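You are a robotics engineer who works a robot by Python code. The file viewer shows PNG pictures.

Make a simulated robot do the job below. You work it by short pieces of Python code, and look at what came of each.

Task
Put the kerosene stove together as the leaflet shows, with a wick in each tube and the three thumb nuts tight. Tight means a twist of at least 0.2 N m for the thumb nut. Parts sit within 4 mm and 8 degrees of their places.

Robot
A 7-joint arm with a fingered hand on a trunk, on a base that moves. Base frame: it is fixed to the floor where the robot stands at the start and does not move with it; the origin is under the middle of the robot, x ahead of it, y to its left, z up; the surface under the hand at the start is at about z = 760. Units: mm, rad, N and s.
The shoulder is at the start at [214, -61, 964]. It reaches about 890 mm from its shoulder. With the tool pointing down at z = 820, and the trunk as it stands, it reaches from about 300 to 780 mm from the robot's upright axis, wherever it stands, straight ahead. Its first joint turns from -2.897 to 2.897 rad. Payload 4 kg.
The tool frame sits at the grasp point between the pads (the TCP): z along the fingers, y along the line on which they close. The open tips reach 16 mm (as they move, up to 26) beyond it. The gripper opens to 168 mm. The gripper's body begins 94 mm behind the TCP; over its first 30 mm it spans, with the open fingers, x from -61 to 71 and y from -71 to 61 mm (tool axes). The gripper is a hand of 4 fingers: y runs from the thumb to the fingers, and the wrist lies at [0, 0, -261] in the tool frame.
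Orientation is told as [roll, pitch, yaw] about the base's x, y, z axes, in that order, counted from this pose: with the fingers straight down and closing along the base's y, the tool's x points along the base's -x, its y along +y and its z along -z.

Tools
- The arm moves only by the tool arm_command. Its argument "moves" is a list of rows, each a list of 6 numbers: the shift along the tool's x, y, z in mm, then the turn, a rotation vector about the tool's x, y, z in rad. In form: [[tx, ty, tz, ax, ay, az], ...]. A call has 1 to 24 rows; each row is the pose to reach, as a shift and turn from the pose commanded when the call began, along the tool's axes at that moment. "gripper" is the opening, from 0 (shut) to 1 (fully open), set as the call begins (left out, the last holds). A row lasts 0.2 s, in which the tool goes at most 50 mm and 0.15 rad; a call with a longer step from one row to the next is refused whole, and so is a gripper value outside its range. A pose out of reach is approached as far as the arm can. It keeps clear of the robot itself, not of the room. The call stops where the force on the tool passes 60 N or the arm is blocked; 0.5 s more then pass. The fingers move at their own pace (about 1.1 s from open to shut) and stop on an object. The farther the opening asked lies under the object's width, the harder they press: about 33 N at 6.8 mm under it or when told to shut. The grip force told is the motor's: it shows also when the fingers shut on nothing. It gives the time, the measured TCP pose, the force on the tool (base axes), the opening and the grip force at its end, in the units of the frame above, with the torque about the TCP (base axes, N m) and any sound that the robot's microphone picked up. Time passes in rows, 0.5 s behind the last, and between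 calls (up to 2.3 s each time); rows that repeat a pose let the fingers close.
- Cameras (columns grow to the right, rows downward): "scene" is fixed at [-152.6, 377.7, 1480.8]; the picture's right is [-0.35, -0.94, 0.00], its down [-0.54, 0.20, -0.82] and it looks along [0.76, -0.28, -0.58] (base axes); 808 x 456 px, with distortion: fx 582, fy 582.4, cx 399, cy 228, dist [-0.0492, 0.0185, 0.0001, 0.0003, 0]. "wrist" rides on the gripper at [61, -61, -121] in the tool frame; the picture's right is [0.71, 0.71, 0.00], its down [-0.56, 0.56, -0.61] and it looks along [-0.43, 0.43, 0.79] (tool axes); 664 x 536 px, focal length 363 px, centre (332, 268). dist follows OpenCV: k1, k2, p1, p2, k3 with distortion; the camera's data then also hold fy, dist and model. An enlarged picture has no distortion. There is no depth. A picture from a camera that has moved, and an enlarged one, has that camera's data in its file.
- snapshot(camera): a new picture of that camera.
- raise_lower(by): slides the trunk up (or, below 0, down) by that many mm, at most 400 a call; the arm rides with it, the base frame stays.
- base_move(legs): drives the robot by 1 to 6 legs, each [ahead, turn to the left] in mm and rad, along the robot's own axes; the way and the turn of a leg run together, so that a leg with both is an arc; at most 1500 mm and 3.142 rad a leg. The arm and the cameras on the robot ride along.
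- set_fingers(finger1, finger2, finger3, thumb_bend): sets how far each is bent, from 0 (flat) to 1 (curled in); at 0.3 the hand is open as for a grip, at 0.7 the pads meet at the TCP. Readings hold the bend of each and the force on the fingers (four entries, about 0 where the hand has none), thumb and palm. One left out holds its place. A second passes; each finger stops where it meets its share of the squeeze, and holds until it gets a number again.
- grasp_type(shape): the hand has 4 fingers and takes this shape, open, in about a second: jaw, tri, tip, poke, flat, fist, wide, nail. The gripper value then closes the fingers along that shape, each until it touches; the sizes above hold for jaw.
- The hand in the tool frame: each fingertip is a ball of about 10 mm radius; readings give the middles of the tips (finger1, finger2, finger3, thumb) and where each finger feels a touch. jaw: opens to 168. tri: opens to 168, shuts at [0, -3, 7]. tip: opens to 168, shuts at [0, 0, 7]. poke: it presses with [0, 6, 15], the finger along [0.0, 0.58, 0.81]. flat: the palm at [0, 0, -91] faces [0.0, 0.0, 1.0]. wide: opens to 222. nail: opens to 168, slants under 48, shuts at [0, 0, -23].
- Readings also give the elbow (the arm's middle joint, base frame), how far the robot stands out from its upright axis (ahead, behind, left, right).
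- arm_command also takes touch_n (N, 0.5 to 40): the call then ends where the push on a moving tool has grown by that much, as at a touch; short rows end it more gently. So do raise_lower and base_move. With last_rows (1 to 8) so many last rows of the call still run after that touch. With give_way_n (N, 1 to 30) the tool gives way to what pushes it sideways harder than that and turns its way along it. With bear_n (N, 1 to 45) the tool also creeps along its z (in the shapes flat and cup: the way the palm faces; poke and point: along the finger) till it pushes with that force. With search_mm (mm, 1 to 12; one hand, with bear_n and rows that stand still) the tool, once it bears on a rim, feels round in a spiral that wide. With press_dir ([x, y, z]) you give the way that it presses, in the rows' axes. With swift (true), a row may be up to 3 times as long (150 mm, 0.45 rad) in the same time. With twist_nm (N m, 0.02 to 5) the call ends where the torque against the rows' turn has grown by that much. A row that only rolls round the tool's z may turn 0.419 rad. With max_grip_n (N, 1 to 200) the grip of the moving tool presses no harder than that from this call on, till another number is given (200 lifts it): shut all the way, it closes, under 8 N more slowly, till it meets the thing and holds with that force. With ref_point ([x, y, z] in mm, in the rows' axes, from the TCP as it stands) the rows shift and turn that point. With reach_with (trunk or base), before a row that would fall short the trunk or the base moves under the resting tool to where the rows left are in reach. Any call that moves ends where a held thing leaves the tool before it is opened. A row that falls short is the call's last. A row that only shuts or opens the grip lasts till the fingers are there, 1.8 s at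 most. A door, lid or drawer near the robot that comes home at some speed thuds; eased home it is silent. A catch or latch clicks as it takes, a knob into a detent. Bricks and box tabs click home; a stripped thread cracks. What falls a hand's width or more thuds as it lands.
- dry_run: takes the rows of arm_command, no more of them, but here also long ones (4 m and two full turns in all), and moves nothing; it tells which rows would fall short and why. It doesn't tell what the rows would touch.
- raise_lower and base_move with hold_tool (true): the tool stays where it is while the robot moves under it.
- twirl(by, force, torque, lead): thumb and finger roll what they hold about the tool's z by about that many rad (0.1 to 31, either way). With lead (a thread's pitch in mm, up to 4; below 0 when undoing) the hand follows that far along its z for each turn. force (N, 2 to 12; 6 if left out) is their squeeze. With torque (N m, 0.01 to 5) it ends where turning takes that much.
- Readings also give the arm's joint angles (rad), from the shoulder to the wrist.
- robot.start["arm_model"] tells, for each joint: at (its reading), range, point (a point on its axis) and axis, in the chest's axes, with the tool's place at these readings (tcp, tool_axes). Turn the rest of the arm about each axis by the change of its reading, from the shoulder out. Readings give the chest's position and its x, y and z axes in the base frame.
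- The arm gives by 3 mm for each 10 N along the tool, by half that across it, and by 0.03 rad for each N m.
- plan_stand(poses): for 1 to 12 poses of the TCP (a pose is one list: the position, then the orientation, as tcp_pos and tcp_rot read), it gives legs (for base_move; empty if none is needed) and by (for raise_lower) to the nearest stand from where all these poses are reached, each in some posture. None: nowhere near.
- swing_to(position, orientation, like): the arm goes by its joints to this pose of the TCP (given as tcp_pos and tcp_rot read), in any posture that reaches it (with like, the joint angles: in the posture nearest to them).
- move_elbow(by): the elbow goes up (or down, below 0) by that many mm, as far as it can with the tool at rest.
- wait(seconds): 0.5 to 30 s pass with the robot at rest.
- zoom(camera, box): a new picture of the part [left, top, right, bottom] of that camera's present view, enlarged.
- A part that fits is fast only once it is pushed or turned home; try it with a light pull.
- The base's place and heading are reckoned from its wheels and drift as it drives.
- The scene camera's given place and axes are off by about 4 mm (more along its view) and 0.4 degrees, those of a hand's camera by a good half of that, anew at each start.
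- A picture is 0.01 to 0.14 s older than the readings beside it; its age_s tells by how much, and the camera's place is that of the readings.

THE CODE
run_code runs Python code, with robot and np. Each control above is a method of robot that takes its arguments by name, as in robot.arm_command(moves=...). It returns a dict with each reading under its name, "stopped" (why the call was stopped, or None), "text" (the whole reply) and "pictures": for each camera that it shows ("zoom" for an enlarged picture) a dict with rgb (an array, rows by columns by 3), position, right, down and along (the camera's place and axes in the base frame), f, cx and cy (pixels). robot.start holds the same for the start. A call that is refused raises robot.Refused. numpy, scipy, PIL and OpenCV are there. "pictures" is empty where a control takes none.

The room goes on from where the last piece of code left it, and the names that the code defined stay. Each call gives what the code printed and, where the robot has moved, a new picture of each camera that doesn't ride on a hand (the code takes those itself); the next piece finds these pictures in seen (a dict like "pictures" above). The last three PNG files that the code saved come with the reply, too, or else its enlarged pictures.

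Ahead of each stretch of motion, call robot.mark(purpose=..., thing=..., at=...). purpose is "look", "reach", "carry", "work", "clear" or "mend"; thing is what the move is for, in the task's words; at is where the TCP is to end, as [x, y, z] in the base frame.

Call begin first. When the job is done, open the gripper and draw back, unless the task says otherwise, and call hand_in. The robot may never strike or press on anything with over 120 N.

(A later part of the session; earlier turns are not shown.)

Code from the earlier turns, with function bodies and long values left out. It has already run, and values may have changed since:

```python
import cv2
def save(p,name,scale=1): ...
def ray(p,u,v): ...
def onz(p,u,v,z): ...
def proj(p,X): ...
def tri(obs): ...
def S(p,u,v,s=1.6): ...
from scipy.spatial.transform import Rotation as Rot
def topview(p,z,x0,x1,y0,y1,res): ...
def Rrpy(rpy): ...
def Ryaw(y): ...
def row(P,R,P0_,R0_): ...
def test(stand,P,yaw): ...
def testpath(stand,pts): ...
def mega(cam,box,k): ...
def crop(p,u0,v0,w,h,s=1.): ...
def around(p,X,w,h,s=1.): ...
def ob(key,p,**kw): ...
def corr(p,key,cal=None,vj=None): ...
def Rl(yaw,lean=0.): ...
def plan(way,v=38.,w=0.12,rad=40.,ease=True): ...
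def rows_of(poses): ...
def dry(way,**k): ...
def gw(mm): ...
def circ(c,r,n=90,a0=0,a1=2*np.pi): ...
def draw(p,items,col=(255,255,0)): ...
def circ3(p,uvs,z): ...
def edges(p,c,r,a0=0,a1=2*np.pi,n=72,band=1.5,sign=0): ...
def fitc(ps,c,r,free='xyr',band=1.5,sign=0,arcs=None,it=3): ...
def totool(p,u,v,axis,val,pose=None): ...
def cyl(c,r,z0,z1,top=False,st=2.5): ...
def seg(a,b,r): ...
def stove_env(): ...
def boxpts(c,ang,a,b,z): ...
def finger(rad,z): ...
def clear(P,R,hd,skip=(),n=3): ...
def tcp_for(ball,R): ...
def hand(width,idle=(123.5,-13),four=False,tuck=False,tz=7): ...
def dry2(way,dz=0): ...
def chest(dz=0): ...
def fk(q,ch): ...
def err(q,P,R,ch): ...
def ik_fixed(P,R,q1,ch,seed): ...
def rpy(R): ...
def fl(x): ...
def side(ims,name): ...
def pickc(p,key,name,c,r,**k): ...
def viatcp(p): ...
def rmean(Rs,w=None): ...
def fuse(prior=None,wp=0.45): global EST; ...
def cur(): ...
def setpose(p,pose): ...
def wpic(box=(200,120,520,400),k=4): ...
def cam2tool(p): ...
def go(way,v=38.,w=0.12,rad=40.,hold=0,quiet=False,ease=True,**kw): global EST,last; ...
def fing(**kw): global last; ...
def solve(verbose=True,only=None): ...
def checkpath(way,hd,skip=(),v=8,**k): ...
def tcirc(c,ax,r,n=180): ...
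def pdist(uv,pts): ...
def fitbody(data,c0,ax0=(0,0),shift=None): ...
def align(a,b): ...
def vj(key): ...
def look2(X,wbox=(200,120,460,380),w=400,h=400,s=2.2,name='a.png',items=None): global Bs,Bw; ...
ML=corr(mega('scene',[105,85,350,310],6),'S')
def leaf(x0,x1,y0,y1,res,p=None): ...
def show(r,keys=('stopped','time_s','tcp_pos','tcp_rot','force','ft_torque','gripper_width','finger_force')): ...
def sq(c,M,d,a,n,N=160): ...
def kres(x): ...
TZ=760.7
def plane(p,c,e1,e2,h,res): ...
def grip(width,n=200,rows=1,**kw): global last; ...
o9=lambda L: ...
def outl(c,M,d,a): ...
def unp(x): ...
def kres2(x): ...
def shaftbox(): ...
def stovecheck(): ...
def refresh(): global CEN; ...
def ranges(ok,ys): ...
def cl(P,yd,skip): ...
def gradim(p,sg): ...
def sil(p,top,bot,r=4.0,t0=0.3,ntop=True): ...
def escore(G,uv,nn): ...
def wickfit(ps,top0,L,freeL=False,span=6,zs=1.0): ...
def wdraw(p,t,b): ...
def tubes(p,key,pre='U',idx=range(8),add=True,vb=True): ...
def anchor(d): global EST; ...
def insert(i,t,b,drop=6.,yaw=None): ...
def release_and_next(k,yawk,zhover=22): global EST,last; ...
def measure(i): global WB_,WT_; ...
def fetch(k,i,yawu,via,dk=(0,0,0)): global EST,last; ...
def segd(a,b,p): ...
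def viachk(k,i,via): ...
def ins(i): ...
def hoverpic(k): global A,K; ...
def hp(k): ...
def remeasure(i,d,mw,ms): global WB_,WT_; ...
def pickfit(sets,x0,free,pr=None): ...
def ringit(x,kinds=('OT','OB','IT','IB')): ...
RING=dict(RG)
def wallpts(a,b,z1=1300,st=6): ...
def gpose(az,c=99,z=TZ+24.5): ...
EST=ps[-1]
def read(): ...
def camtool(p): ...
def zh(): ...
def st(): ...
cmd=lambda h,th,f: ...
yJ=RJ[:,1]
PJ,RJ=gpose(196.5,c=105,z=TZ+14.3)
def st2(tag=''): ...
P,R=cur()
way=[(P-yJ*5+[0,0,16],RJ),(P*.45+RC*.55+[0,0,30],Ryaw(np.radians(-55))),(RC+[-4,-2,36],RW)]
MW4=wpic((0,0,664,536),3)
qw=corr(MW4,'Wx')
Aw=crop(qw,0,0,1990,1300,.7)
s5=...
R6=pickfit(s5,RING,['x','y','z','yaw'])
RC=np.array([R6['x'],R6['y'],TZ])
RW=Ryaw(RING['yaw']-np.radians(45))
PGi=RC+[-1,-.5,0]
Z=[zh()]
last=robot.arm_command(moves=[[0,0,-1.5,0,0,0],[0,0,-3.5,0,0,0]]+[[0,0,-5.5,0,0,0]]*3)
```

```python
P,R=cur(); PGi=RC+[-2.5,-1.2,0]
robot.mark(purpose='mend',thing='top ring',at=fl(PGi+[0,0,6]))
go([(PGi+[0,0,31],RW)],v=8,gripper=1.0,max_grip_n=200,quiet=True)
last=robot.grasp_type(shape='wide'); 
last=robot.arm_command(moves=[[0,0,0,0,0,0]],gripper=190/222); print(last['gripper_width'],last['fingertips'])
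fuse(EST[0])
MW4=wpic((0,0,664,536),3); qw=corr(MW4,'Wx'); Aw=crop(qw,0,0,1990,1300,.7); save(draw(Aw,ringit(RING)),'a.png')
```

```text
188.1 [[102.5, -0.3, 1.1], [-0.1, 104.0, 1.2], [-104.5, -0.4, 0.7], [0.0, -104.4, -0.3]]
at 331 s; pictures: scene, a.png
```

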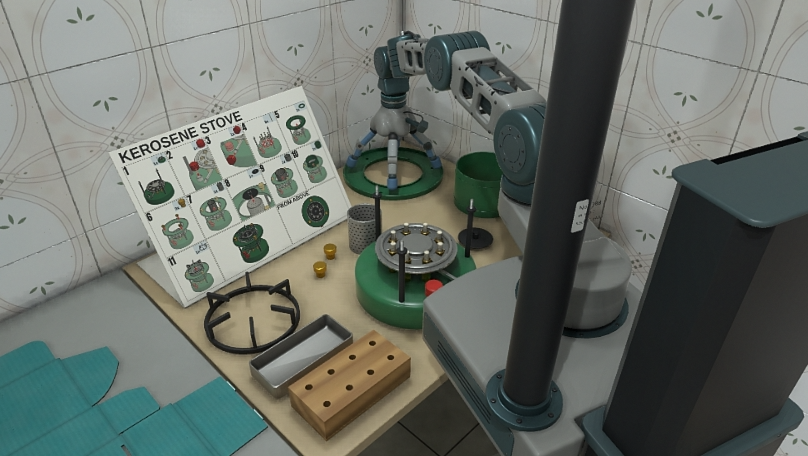

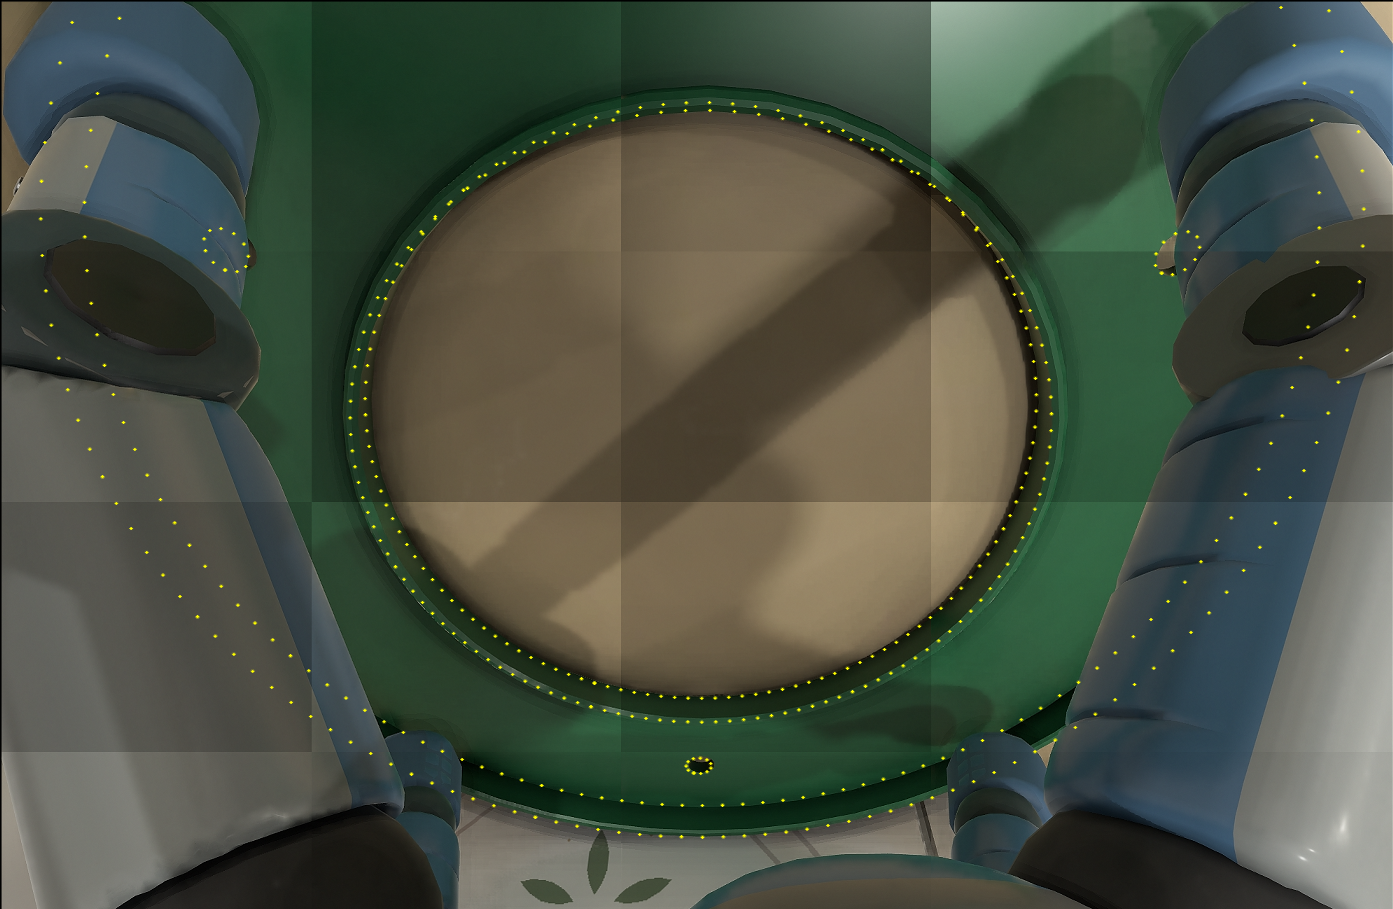

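```python
go([(PGi+[0,0,16],RW),(np.r_[PGi[:2],770.4],RW)],v=5,rad=2,quiet=True,gripper=196/222); st(); print(last['fingertips'])
last=robot.arm_command(moves=[[0,0,3.2,0,0,0]],gripper=204/222); st(); print(last['fingertips'])
def hole_v():
    p=robot.zoom(camera='wrist',box=[277,325,387,414])['pictures']['zoom']; return p
Z=[hole_v()]
robot.mark(purpose='carry',thing='top ring',at=fl([614.4,62,950]))
last=robot.arm_command(moves=[[0,0,0,0,0,0],[0,0,-1,0,0,0],[0,0,-2.8,0,0,0]]+[[0,0,-4.5,0,0,0]]*3,gripper=212/222); st(); print(last['fingertips']); Z.append(hole_v())
last=robot.wait(seconds=0.5); st(); print(last['fingertips']); Z.append(hole_v())
side([z['rgb'] for z in Z],'a.png')
```

```text
332.7 None 197.2 None [0.2, 0.0, 0.0, 0.1, 0.0, 0.0] [-0.5, 0.5, 1.4] None [1038.9, -46.8, 771.7]
[[107.9, 0.2, -2.2], [0.0, 106.9, -2.1], [-106.2, -0.1, -1.9], [-0.1, -106.6, -1.9]]
333.4 None 203.5 [[117.3, -3.7, 1.5], None, None, [4.5, -118.3, 0.9]] [1.2, 0.1, 0.1, 0.0, 0.7, 0.0] [1.8, 0.6, 1.6] None [1038.5, -46.0, 768.9]
[[110.0, 0.2, -4.9], [0.0, 110.5, -5.4], [-111.0, 0.5, -5.2], [0.6, -111.2, -5.5]]
335.6 None 214.3 None [0.0, 0.0, 0.0, 0.1, 0.0, 0.1] [-0.8, -0.4, 0.4] [0.32, 0.0, -0.48] [1038.0, -47.0, 772.5]
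[[114.7, 0.3, -6.9], [0.4, 115.8, -7.5], [-116.7, 0.1, -8.4], [0.5, -115.9, -8.1]]
336.1 None 214.3 None [0.1, 0.1, 0.0, 0.0, 0.0, 0.0] [-0.2, -0.3, 0.3] [0.41, -0.37, -0.27] [1038.0, -47.1, 772.4]
[[114.7, 0.3, -6.9], [0.4, 115.8, -7.5], [-115.7, -0.3, -7.8], [0.5, -115.9, -8.1]]
at 336 s; pictures: scene, a.png
```

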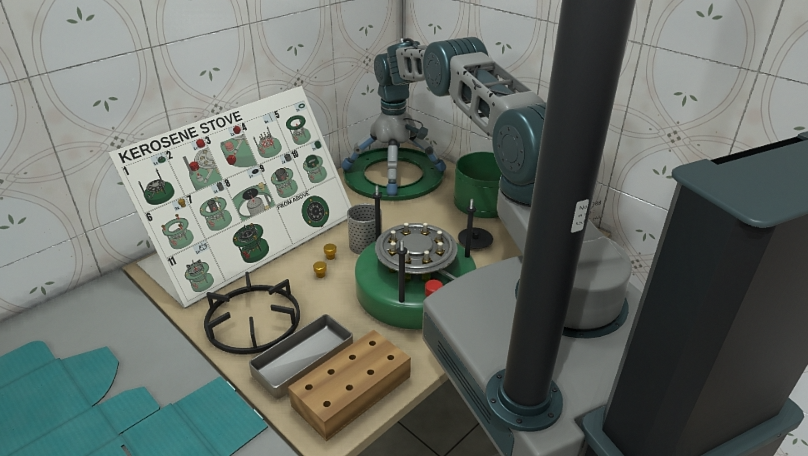

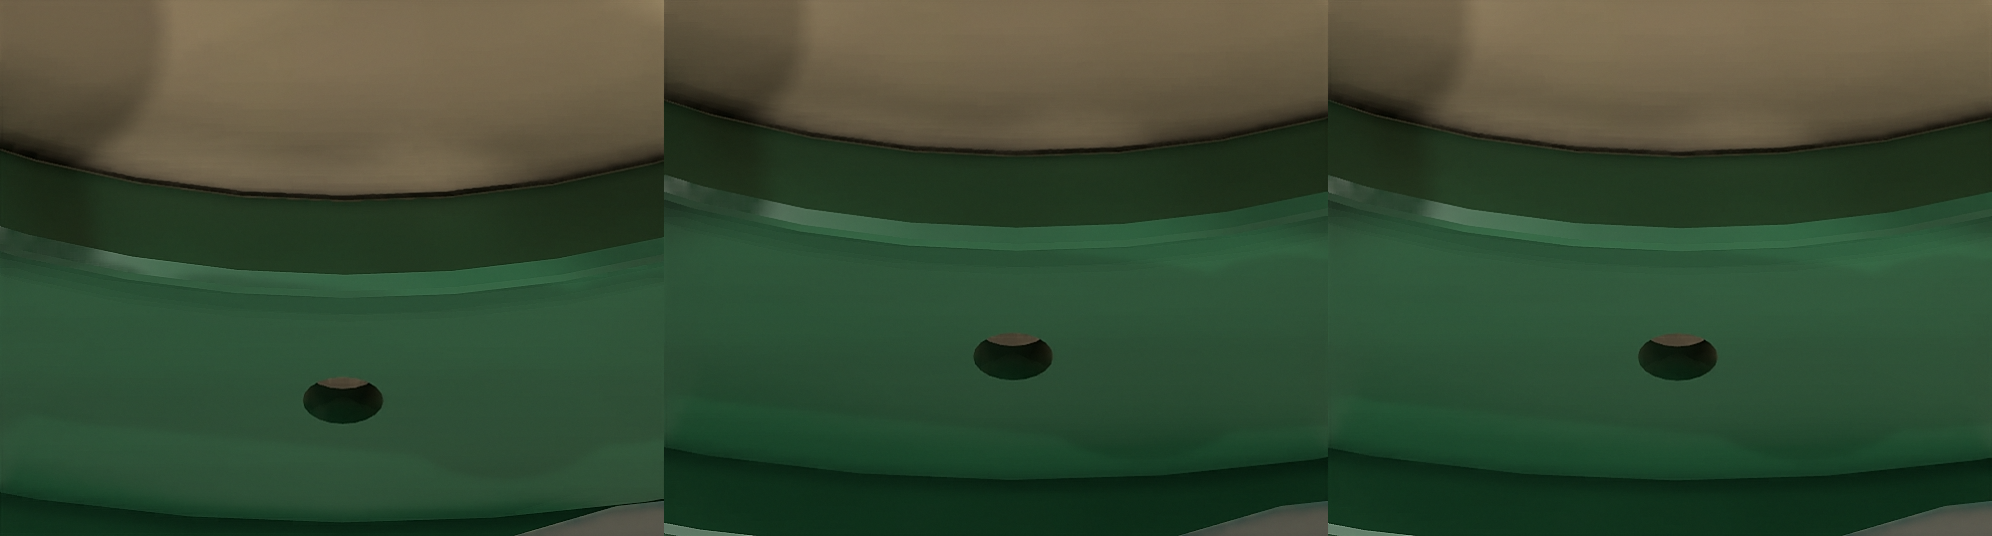

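```python
fuse(); P,R=cur()
robot.mark(purpose='mend',thing='top ring',at=fl(gpose(205.5,c=49,z=776)[0]))
go([(np.r_[P[:2],797],R)],v=10,quiet=True)
last=robot.grasp_type(shape='tip'); fuse(EST[0])
MW4=wpic((0,0,664,536),3); qw=corr(MW4,'Wx'); Aw=crop(qw,0,0,1990,1300,.7); save(draw(Aw,ringit(RING)),'a.png')
```

```text
at 338 s; pictures: scene, a.png
```

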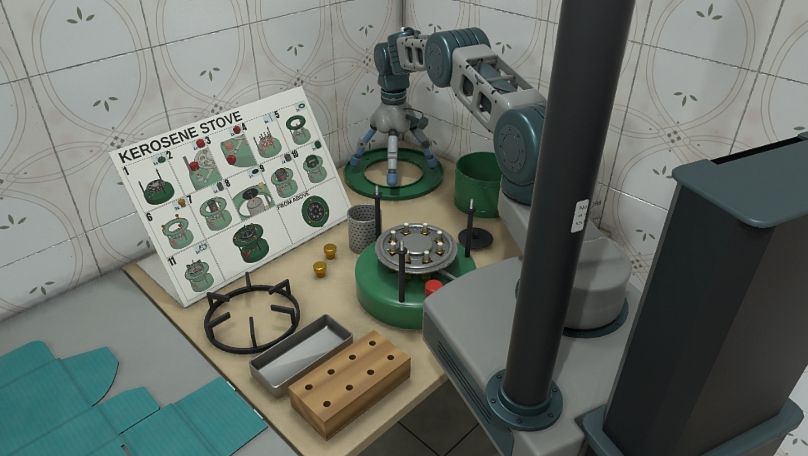

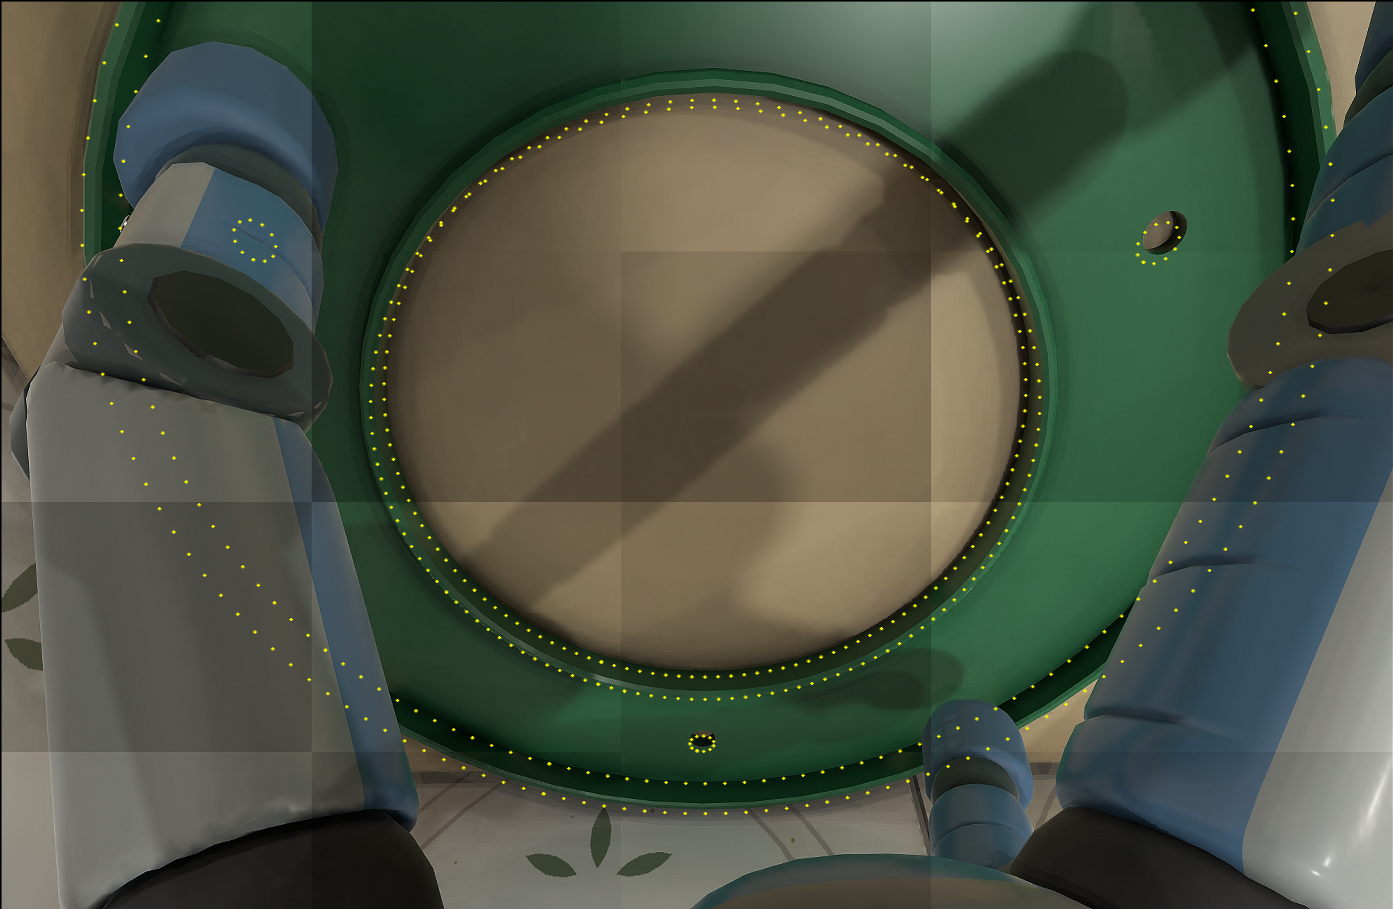

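```python
s5=[(Aw,'H0',[(703,740)]),(Aw,'H1',[(1165,232)]),(Aw,'IB',[(705,669),(388,385),(1020,385)]),(Aw,'IT',[(705,691),(708,93)]),(Aw,'OT',[(84,215),(705,808)])]
R6=pickfit(s5,RING,['x','y','z','yaw']); RING.update(x=R6['x'],y=R6['y'],yaw=R6['yaw']); RC=np.array([R6['x'],R6['y'],TZ])
PA,RJ=gpose(206.0,c=48.5,z=776); yJ=RJ[:,1]
way=[(PA+[0,0,21],RJ)]; checkpath(way,hand(160),skip=('ring','table')); print(clear(PA+yJ*18,RJ,hand(160),skip=('table','ring'),n=3))
go(way,v=14,w=0.12,gripper=gw(159),max_grip_n=14,quiet=True); print(last['fingertips'])
RJt=RJ@Rot.from_rotvec([-0.008,0,0]).as_matrix()
go([(PA+[0,0,5],RJt),(PA+[0,0,-4],RJt)],v=4,rad=2,ease=False,touch_n=2.5,quiet=True)
def st3(tag=''):
    F=np.array(last.get('mean force') or last['force']); P=np.array(last['tcp_pos'])
    print(tag,last['time_s'],str(last['stopped'])[:40],'c',round(-(P-RC)@yJ,1),'z',P[2],'Fy',round(F@yJ,1),'Fx',round(F@RJ[:,0],1),'Fz',F[2],'T',last['ft_torque'],'ff',last['finger forces'],'w',last['gripper_width'],last['finger_force'],'\n   touch',last.get('touch'),'tips',last['fingertips'])
st3('down')
last=robot.arm_command(moves=[[0,y,0,0,0,0] for y in (2,5,8,11,13,13,13)]); st3('push'); fuse()
```

```text
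{'x': (1038.357, 0.183), 'y': (-44.276, 0.15), 'z': (760.387, 0.26), 'yaw': (0.41, 0.001)} rms 0.75
clearance {'wallR': (11.7, 'f3', [998.0, -64.0, 797.0])}
[(11.7, 'wallR', 'f3'), (27.3, 'leaflet', 'f1'), (51.7, 'drum', 'th')]
[[124.1, 0.0, -13.1], [0.0, 89.1, 7.4], [-124.3, 0.4, -12.5], [-0.3, -89.3, 6.0]]
down 342.4 stopped in row 7: the force on the tool  c 50.0 z 776.3 Fy 0.1 Fx -0.4 Fz 1.4 T [0.02, 0.07, 0.03] ff [0.0, 0.7, 0.1, 0.0, 1.1, 0.1] w 159.4 0.0 
   touch [None, [0.7, 88.9, 15.4], None, [0.5, -88.4, 14.5]] tips [[124.1, 0.0, -13.1], [0.0, 89.1, 7.4], [-124.3, 0.4, -12.5], [0.2, -89.7, 6.1]]
push 344.4 None c 36.7 z 775.9 Fy -3.4 Fx 0.1 Fz 0.67 T [-0.03, 0.07, 0.02] ff [0.1, 0.2, 0.1, 0.0, 4.0, 0.0] w 157.3 0.1 
   touch [None, None, None, [0.2, -85.5, 3.5]] tips [[124.1, 0.0, -13.1], [0.2, 89.1, 6.4], [-124.3, 0.4, -12.5], [-0.7, -91.8, 6.1]]
at 344 s; pictures: scene
```

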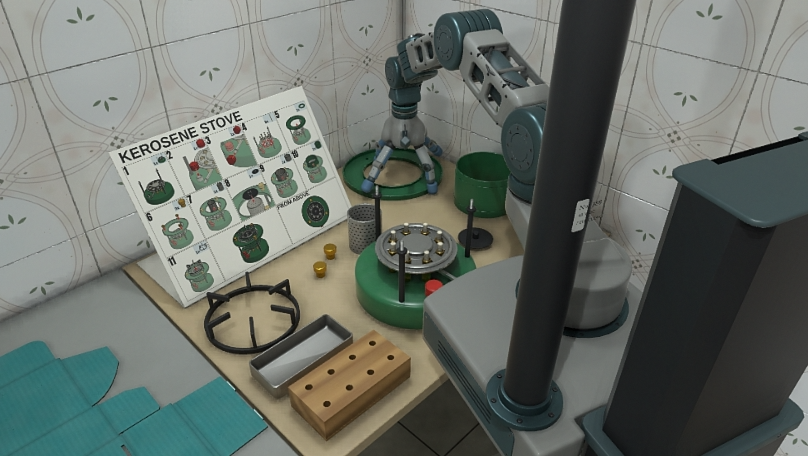

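```python
robot.mark(purpose='work',thing='top ring',at=fl(cur()[0]+[0,0,30]))
last=robot.arm_command(moves=[[0,y,0,0,0,0] for y in (3,6,6,6)]); st3('push')
last=robot.arm_command(moves=[[0,0,-z,0,0,0] for z in (1.2,2.5,2.5,2.5)]); st3('up1')
last=robot.arm_command(moves=[[0,0,-z,0,0,0] for z in (1.5,3.5,3.5,3.5)]); st3('up2'); fuse()
M2=corr(mega('scene',[335,125,460,215],6),'S'); As=around(M2,RC+[0,0,10],740,480,1.8); save(draw(As,ringit(RING)),'b.png')
```

```text
push 345.7 None c 32.7 z 776.7 Fy -5.8 Fx -0.8 Fz 3.14 T [-0.01, 0.07, 0.02] ff [0.0, 0.1, 0.0, 0.0, 5.2, 0.1] w 160.9 0.1 
   touch [None, None, None, [-0.3, -89.0, 4.0]] tips [[124.1, 0.0, -13.1], [0.5, 88.7, 7.5], [-124.3, 0.4, -12.5], [-0.7, -92.8, 4.8]]
up1 347.2 None c 34.2 z 779.2 Fy -6.7 Fx -0.1 Fz 1.84 T [-0.13, 0.21, 0.02] ff [0.0, 0.0, 0.0, 0.0, 7.6, 0.0] w 160.5 0.1 
   touch [None, None, None, [-0.9, -88.2, 7.8]] tips [[124.1, 0.0, -13.1], [0.5, 88.7, 7.5], [-124.3, 0.4, -12.5], [0.2, -91.1, 5.6]]
up2 348.7 None c 31.0 z 781.3 Fy 1.6 Fx -0.1 Fz 1.33 T [-0.02, 0.04, 0.01] ff [0.0, 0.1, 0.0, 0.0, 1.6, 0.0] w 160.5 0.0 
   touch [None, None, None, [-2.9, -97.8, 9.9]] tips [[124.1, 0.0, -13.1], [0.5, 88.7, 7.5], [-124.3, 0.4, -12.5], [0.2, -88.7, 6.6]]
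at 349 s; pictures: scene, b.png
```

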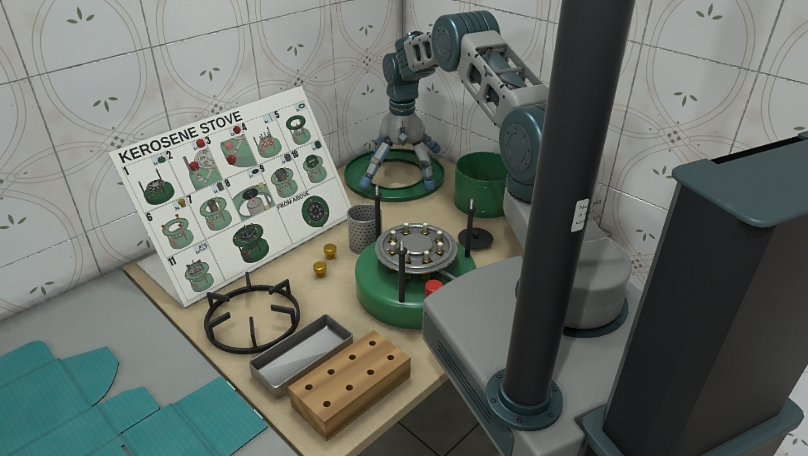

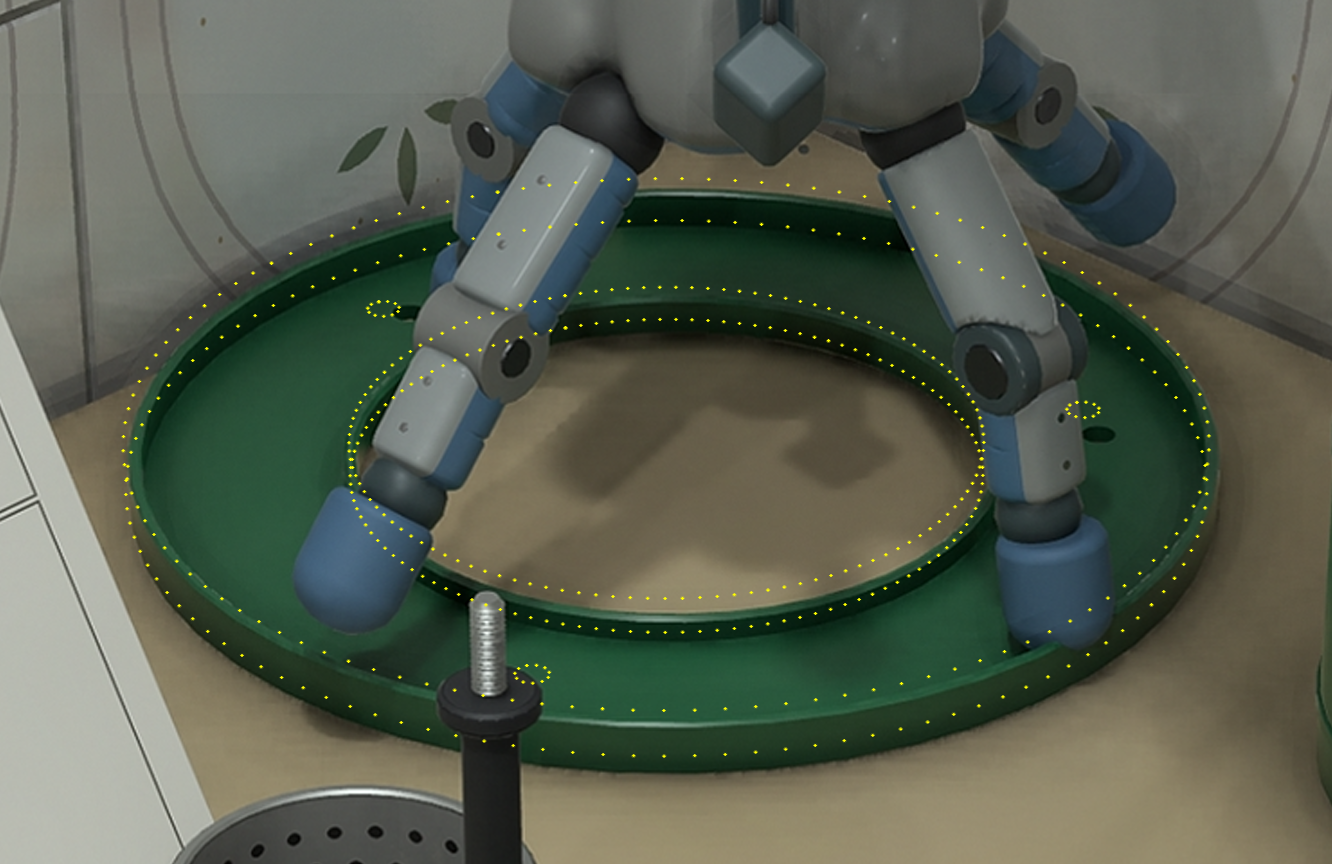

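```python
P,R=cur(); Rq=pickfit([(As,'H2',[(1099,434)]),(As,'OB',[(660,772),(900,742),(350,731)]),(As,'OT',[(129,465),(1219,465),(660,724),(680,190)]),(As,'IB',[(690,332)])],RING,['x','y','yaw'])
RING.update(x=Rq['x']+1,y=Rq['y'],yaw=Rq['yaw']); RC=np.array([RING['x'],RING['y'],TZ])
PG,RJ=gpose(196,c=99,z=778); yJ=RJ[:,1]
robot.mark(purpose='mend',thing='top ring',at=fl(PG))
way=[(np.r_[P[:2],800],R),(PG+[0,0,21],RJ)]; checkpath(way,hand(110),skip=('ring','table'),rad=10); print(clear(PG,RJ,hand(62),skip=('table','ring'),n=3))
go([(np.r_[P[:2],796],R)],v=10,quiet=True)
go([(PG+[0,0,21],RJ)],v=14,gripper=gw(58),quiet=True,hold=1)
MW4=wpic((100,60,600,440),3); Aw=corr(MW4,'Wx'); save(draw(Aw,ringit(RING)),'a.png'); print(last['fingertips'])
```

```text
{'x': (1031.724, 0.35), 'y': (-44.038, 0.161), 'yaw': (0.353, 0.005)} rms 0.82
clearance {'wallR': (12.3, 'f3', [1011.0, -57.0, 789.0]), 'leaflet': (11.4, 'f1', [976.0, -64.0, 800.0])}
[(18.2, 'leaflet', 'f1'), (30.2, 'drum', 'th'), (33.6, 'wallR', 'f3')]
[[124.1, 0.0, -13.1], [0.4, 38.8, 7.3], [-123.1, -0.4, -13.1], [0.1, -38.3, 6.0]]
at 352 s; pictures: scene, a.png
```

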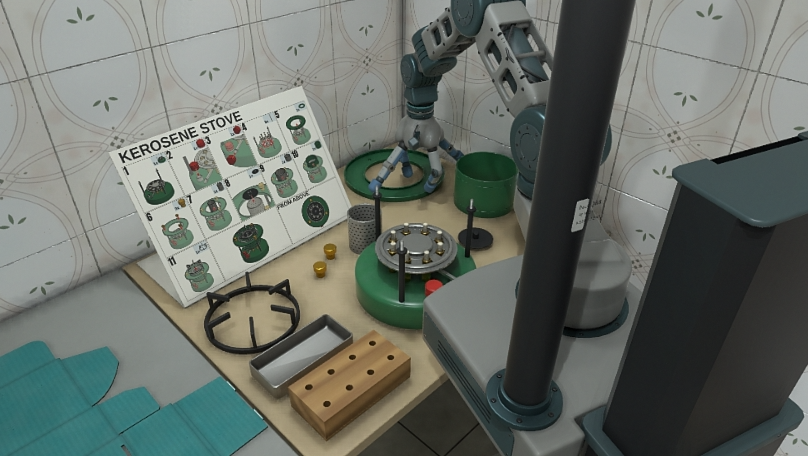

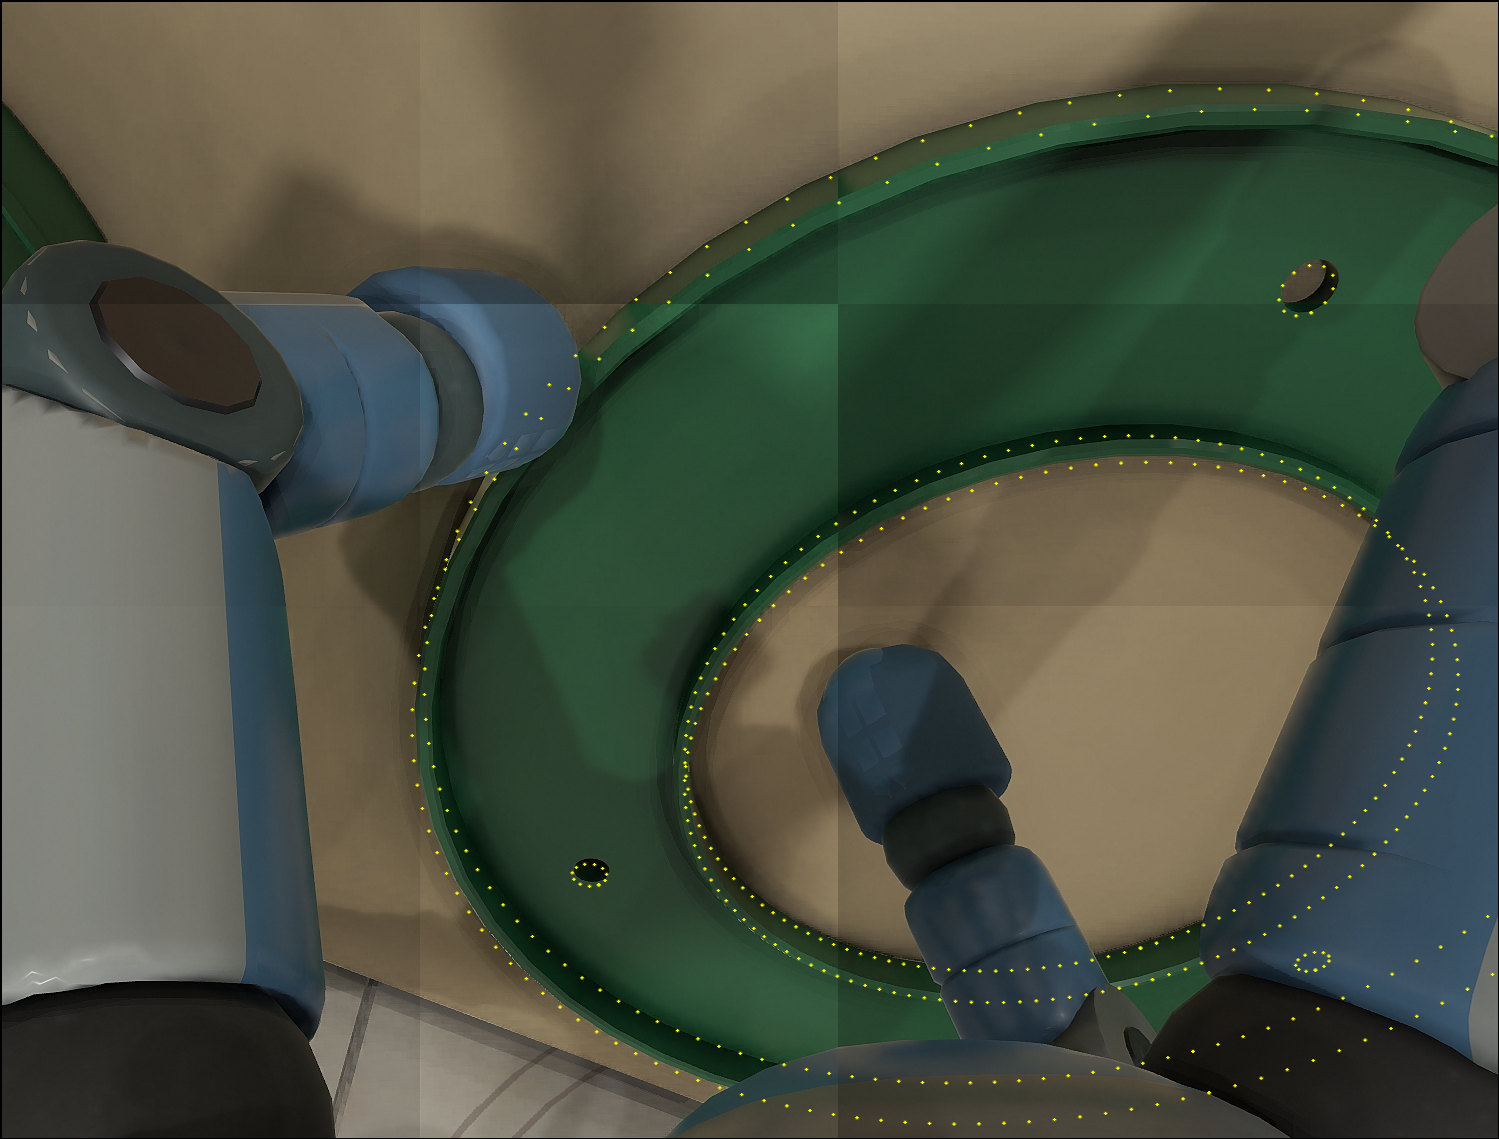

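```python
import inspect
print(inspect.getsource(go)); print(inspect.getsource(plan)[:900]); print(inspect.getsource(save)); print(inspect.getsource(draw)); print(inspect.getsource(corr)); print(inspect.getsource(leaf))
from PIL import Image
w=robot.snapshot(camera='wrist')['pictures']['wrist']; s=mega('scene',[0,0,808,456],2)
Image.fromarray(cv2.resize(w['rgb'],None,fx=2,fy=2,interpolation=cv2.INTER_CUBIC)).save('w.png'); Image.fromarray(s['rgb']).save('s.png')
print(type(ML))
try: Image.fromarray(ML['rgb']).save('l.png')
except Exception as e: print(e)
```

```text
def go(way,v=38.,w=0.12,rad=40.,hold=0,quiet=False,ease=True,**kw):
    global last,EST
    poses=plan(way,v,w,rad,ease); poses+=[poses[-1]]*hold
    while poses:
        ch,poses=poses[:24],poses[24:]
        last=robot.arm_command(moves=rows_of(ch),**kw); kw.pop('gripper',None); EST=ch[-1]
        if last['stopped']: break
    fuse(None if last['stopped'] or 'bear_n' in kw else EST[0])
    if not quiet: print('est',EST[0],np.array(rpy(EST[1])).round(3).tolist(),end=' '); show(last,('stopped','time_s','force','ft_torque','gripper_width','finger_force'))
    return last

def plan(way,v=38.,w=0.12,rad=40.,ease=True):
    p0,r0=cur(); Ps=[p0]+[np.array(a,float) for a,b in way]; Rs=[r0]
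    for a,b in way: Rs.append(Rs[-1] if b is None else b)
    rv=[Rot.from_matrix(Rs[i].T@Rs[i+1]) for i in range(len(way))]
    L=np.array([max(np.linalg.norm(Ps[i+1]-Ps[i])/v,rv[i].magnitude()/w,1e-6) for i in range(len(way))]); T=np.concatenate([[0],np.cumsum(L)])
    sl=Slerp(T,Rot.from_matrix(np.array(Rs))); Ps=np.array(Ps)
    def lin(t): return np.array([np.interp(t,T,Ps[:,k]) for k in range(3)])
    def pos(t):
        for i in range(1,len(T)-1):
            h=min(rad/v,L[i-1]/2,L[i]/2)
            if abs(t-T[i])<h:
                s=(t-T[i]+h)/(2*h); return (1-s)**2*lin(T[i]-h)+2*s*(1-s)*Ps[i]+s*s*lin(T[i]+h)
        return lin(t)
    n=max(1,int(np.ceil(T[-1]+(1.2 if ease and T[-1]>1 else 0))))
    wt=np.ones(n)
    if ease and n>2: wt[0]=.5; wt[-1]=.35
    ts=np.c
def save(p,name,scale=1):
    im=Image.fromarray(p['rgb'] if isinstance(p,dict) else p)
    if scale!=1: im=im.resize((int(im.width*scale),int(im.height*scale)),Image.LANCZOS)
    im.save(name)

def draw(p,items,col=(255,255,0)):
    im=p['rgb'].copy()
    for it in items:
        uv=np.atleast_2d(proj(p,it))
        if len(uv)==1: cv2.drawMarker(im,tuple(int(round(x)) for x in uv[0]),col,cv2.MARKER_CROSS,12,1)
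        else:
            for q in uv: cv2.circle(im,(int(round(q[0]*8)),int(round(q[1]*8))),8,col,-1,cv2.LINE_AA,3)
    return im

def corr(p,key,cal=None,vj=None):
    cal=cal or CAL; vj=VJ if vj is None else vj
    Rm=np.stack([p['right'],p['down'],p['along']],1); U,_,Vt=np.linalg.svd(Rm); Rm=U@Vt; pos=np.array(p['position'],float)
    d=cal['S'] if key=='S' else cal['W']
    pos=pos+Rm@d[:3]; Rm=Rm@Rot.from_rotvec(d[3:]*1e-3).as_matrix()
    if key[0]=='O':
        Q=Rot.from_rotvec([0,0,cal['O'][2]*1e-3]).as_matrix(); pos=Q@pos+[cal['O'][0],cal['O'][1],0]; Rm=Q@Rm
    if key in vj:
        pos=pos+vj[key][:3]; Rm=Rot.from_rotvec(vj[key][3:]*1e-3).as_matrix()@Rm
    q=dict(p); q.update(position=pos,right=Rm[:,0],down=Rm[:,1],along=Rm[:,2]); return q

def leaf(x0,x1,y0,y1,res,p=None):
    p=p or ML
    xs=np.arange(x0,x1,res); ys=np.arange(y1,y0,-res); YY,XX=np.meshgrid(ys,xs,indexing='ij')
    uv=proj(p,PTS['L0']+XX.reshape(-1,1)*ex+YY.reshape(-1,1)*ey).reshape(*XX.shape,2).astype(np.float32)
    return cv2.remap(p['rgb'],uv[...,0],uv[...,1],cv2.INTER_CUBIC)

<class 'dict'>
at 352 s; pictures: w.png, s.png, l.png
```

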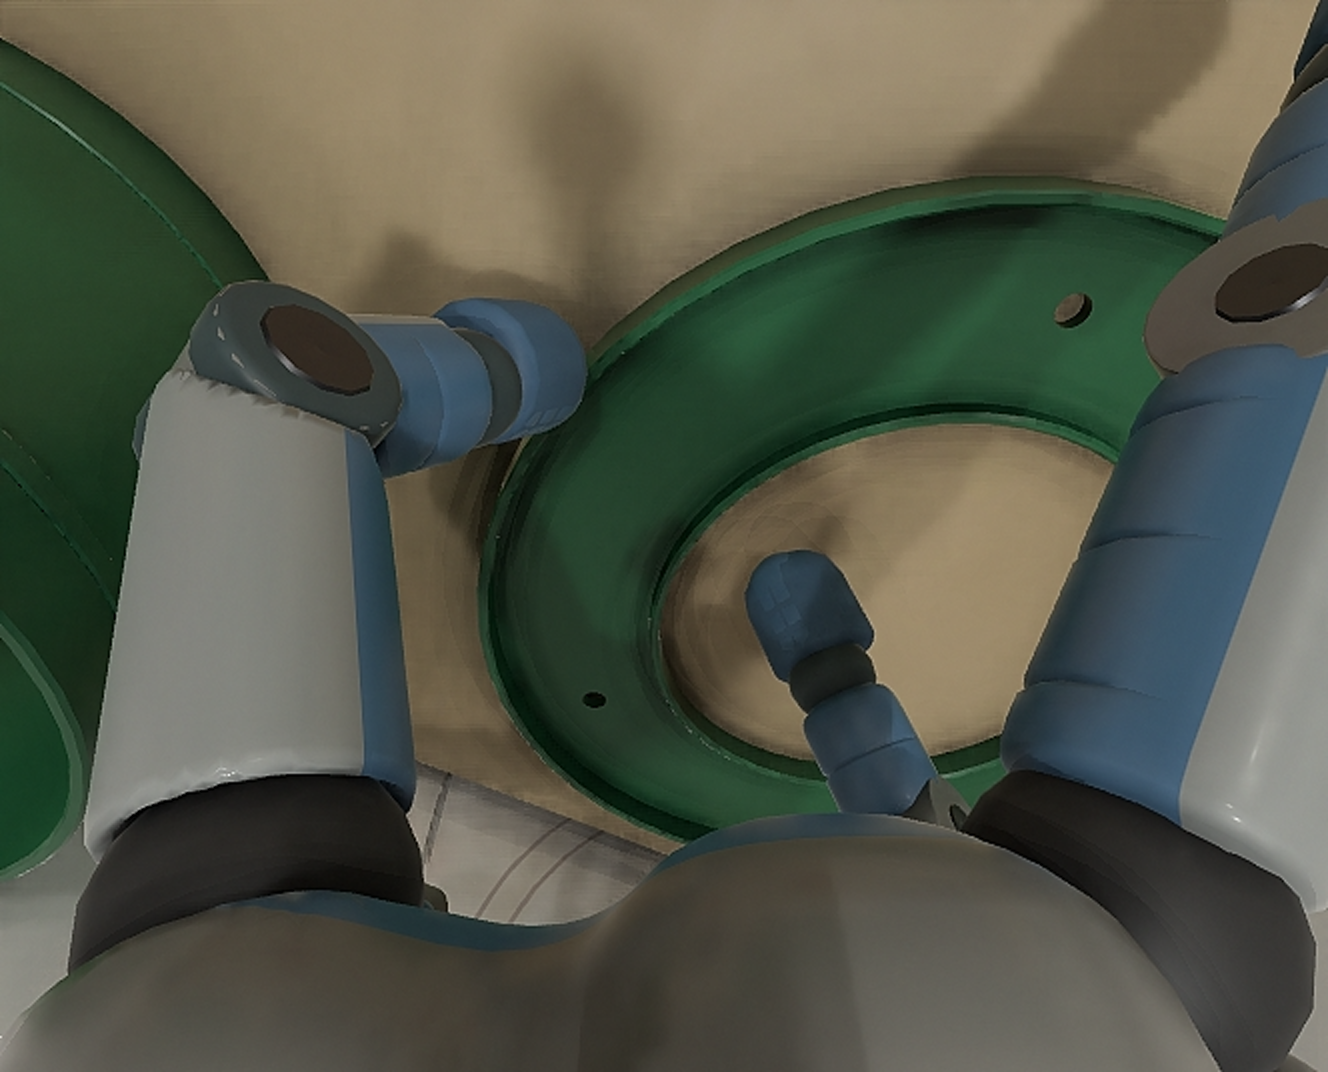

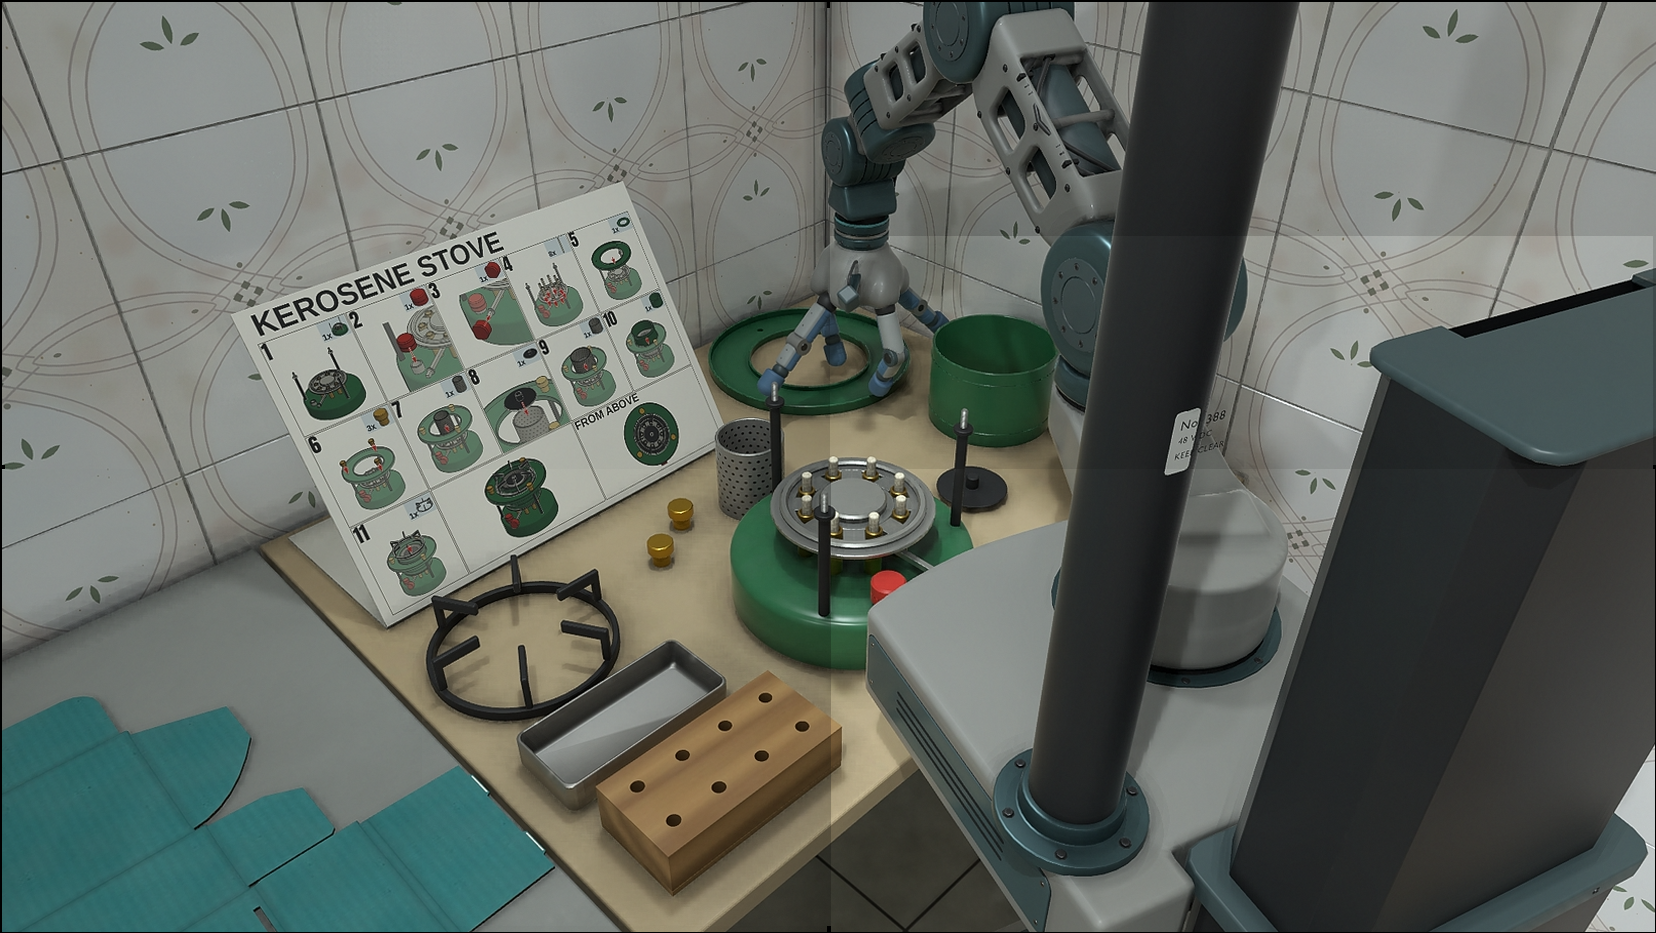

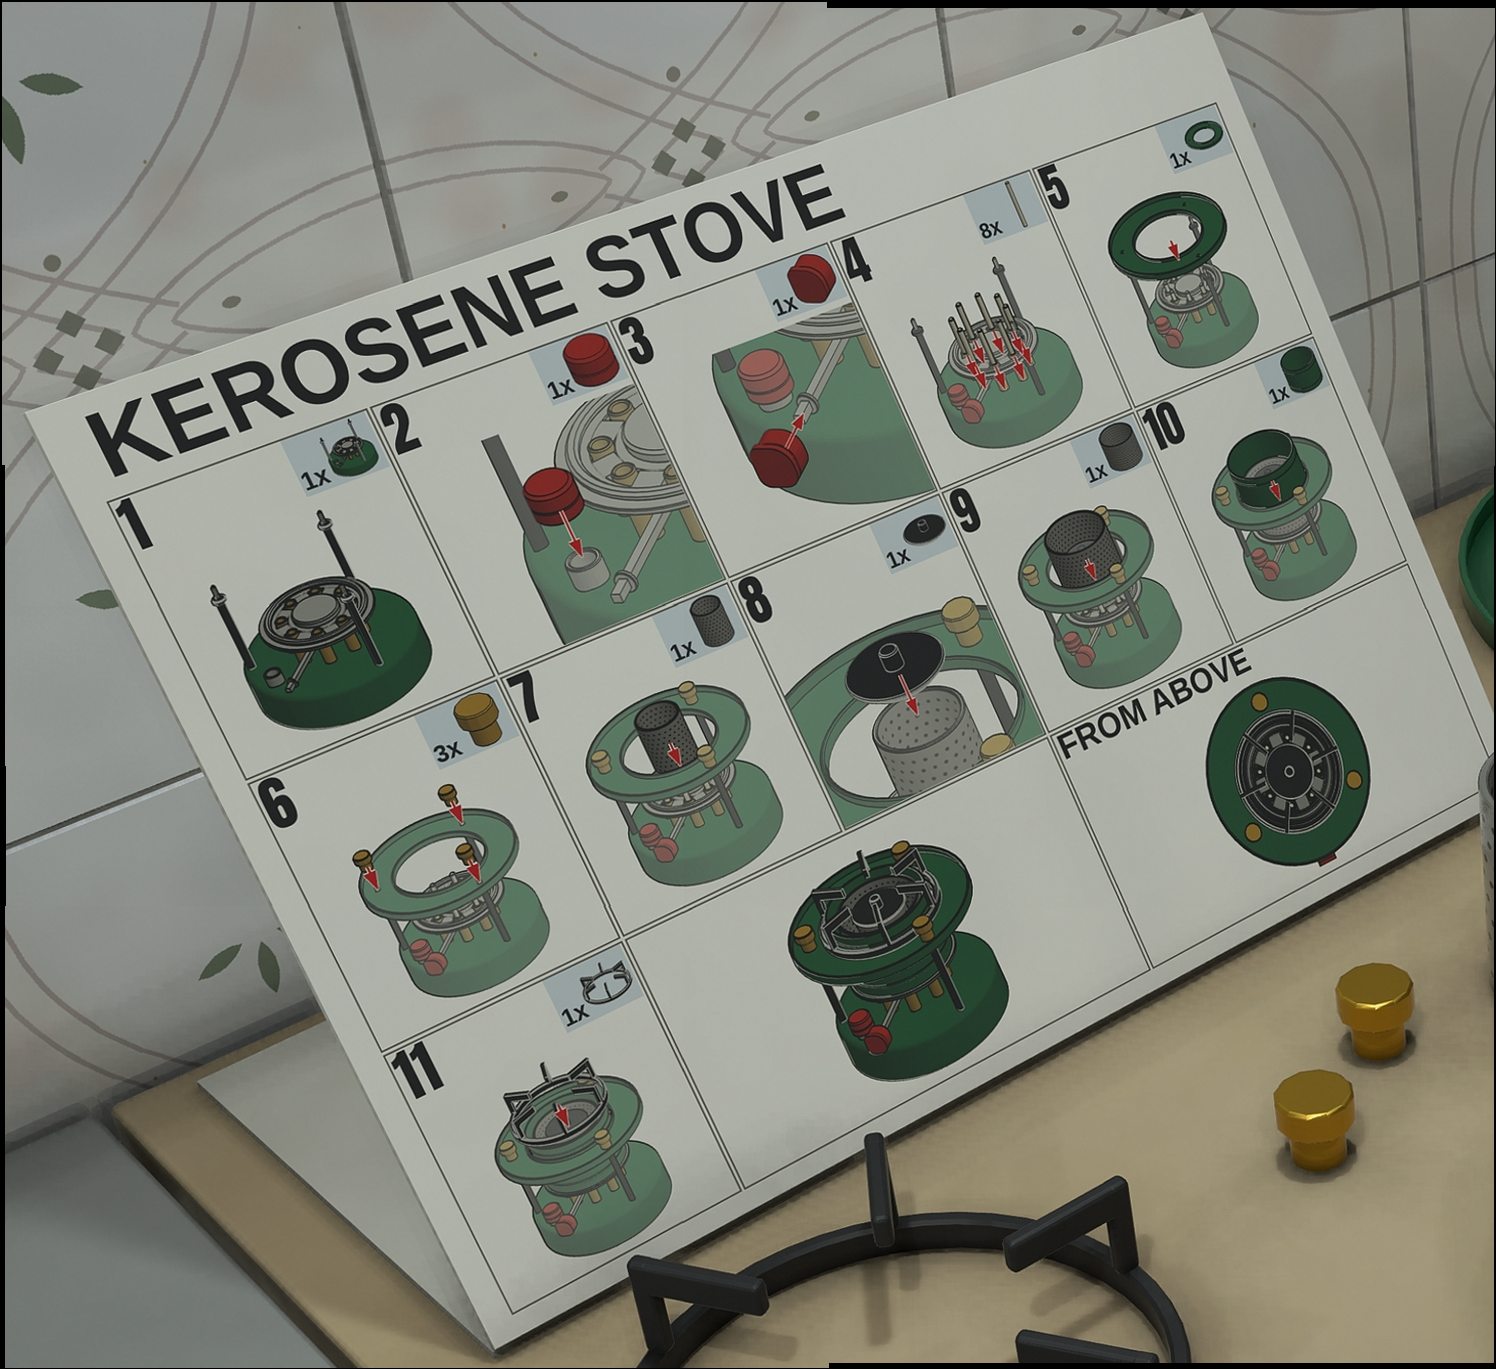

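```python
robot.mark(purpose='reach',thing='green top ring',at=[float(x) for x in PG])
go([(PG+[0,0,4],RJ)],v=12,quiet=True,touch_n=3); st3('near')
if not last['stopped']:
    go([(PG+[0,0,-1.5],RJ)],v=1.5,quiet=True,ease=False,touch_n=3.5,hold=2); st3('down')
print(cur()[0])
```

```text
near 352.7 None c 98.7 z 783.9 Fy -0.1 Fx 0.1 Fz 0.0 T [0.0, 0.01, -0.02] ff [0.1, 0.1, 0.1, 0.0, 0.0, 0.1] w 58.0 0.0 
   touch None tips [[124.1, 0.0, -13.1], [-0.9, 38.1, 7.2], [-123.1, -0.4, -13.1], [-0.2, -39.5, 6.7]]
down 354.4 stopped in row 6: the force on the tool  c 98.5 z 777.1 Fy 0.4 Fx -0.5 Fz 1.2 T [0.0, 0.0, 0.03] ff [0.0, 0.8, 0.1, 0.0, 0.2, 0.0] w 57.9 0.0 
   touch [None, [-3.1, 40.5, 17.3], None, None] tips [[124.1, 0.0, -13.1], [-0.9, 38.1, 7.2], [-123.1, -0.4, -13.1], [-0.2, -39.5, 6.7]]
[938.09 -70.35 777.9 ]
at 354 s; pictures: scene
```

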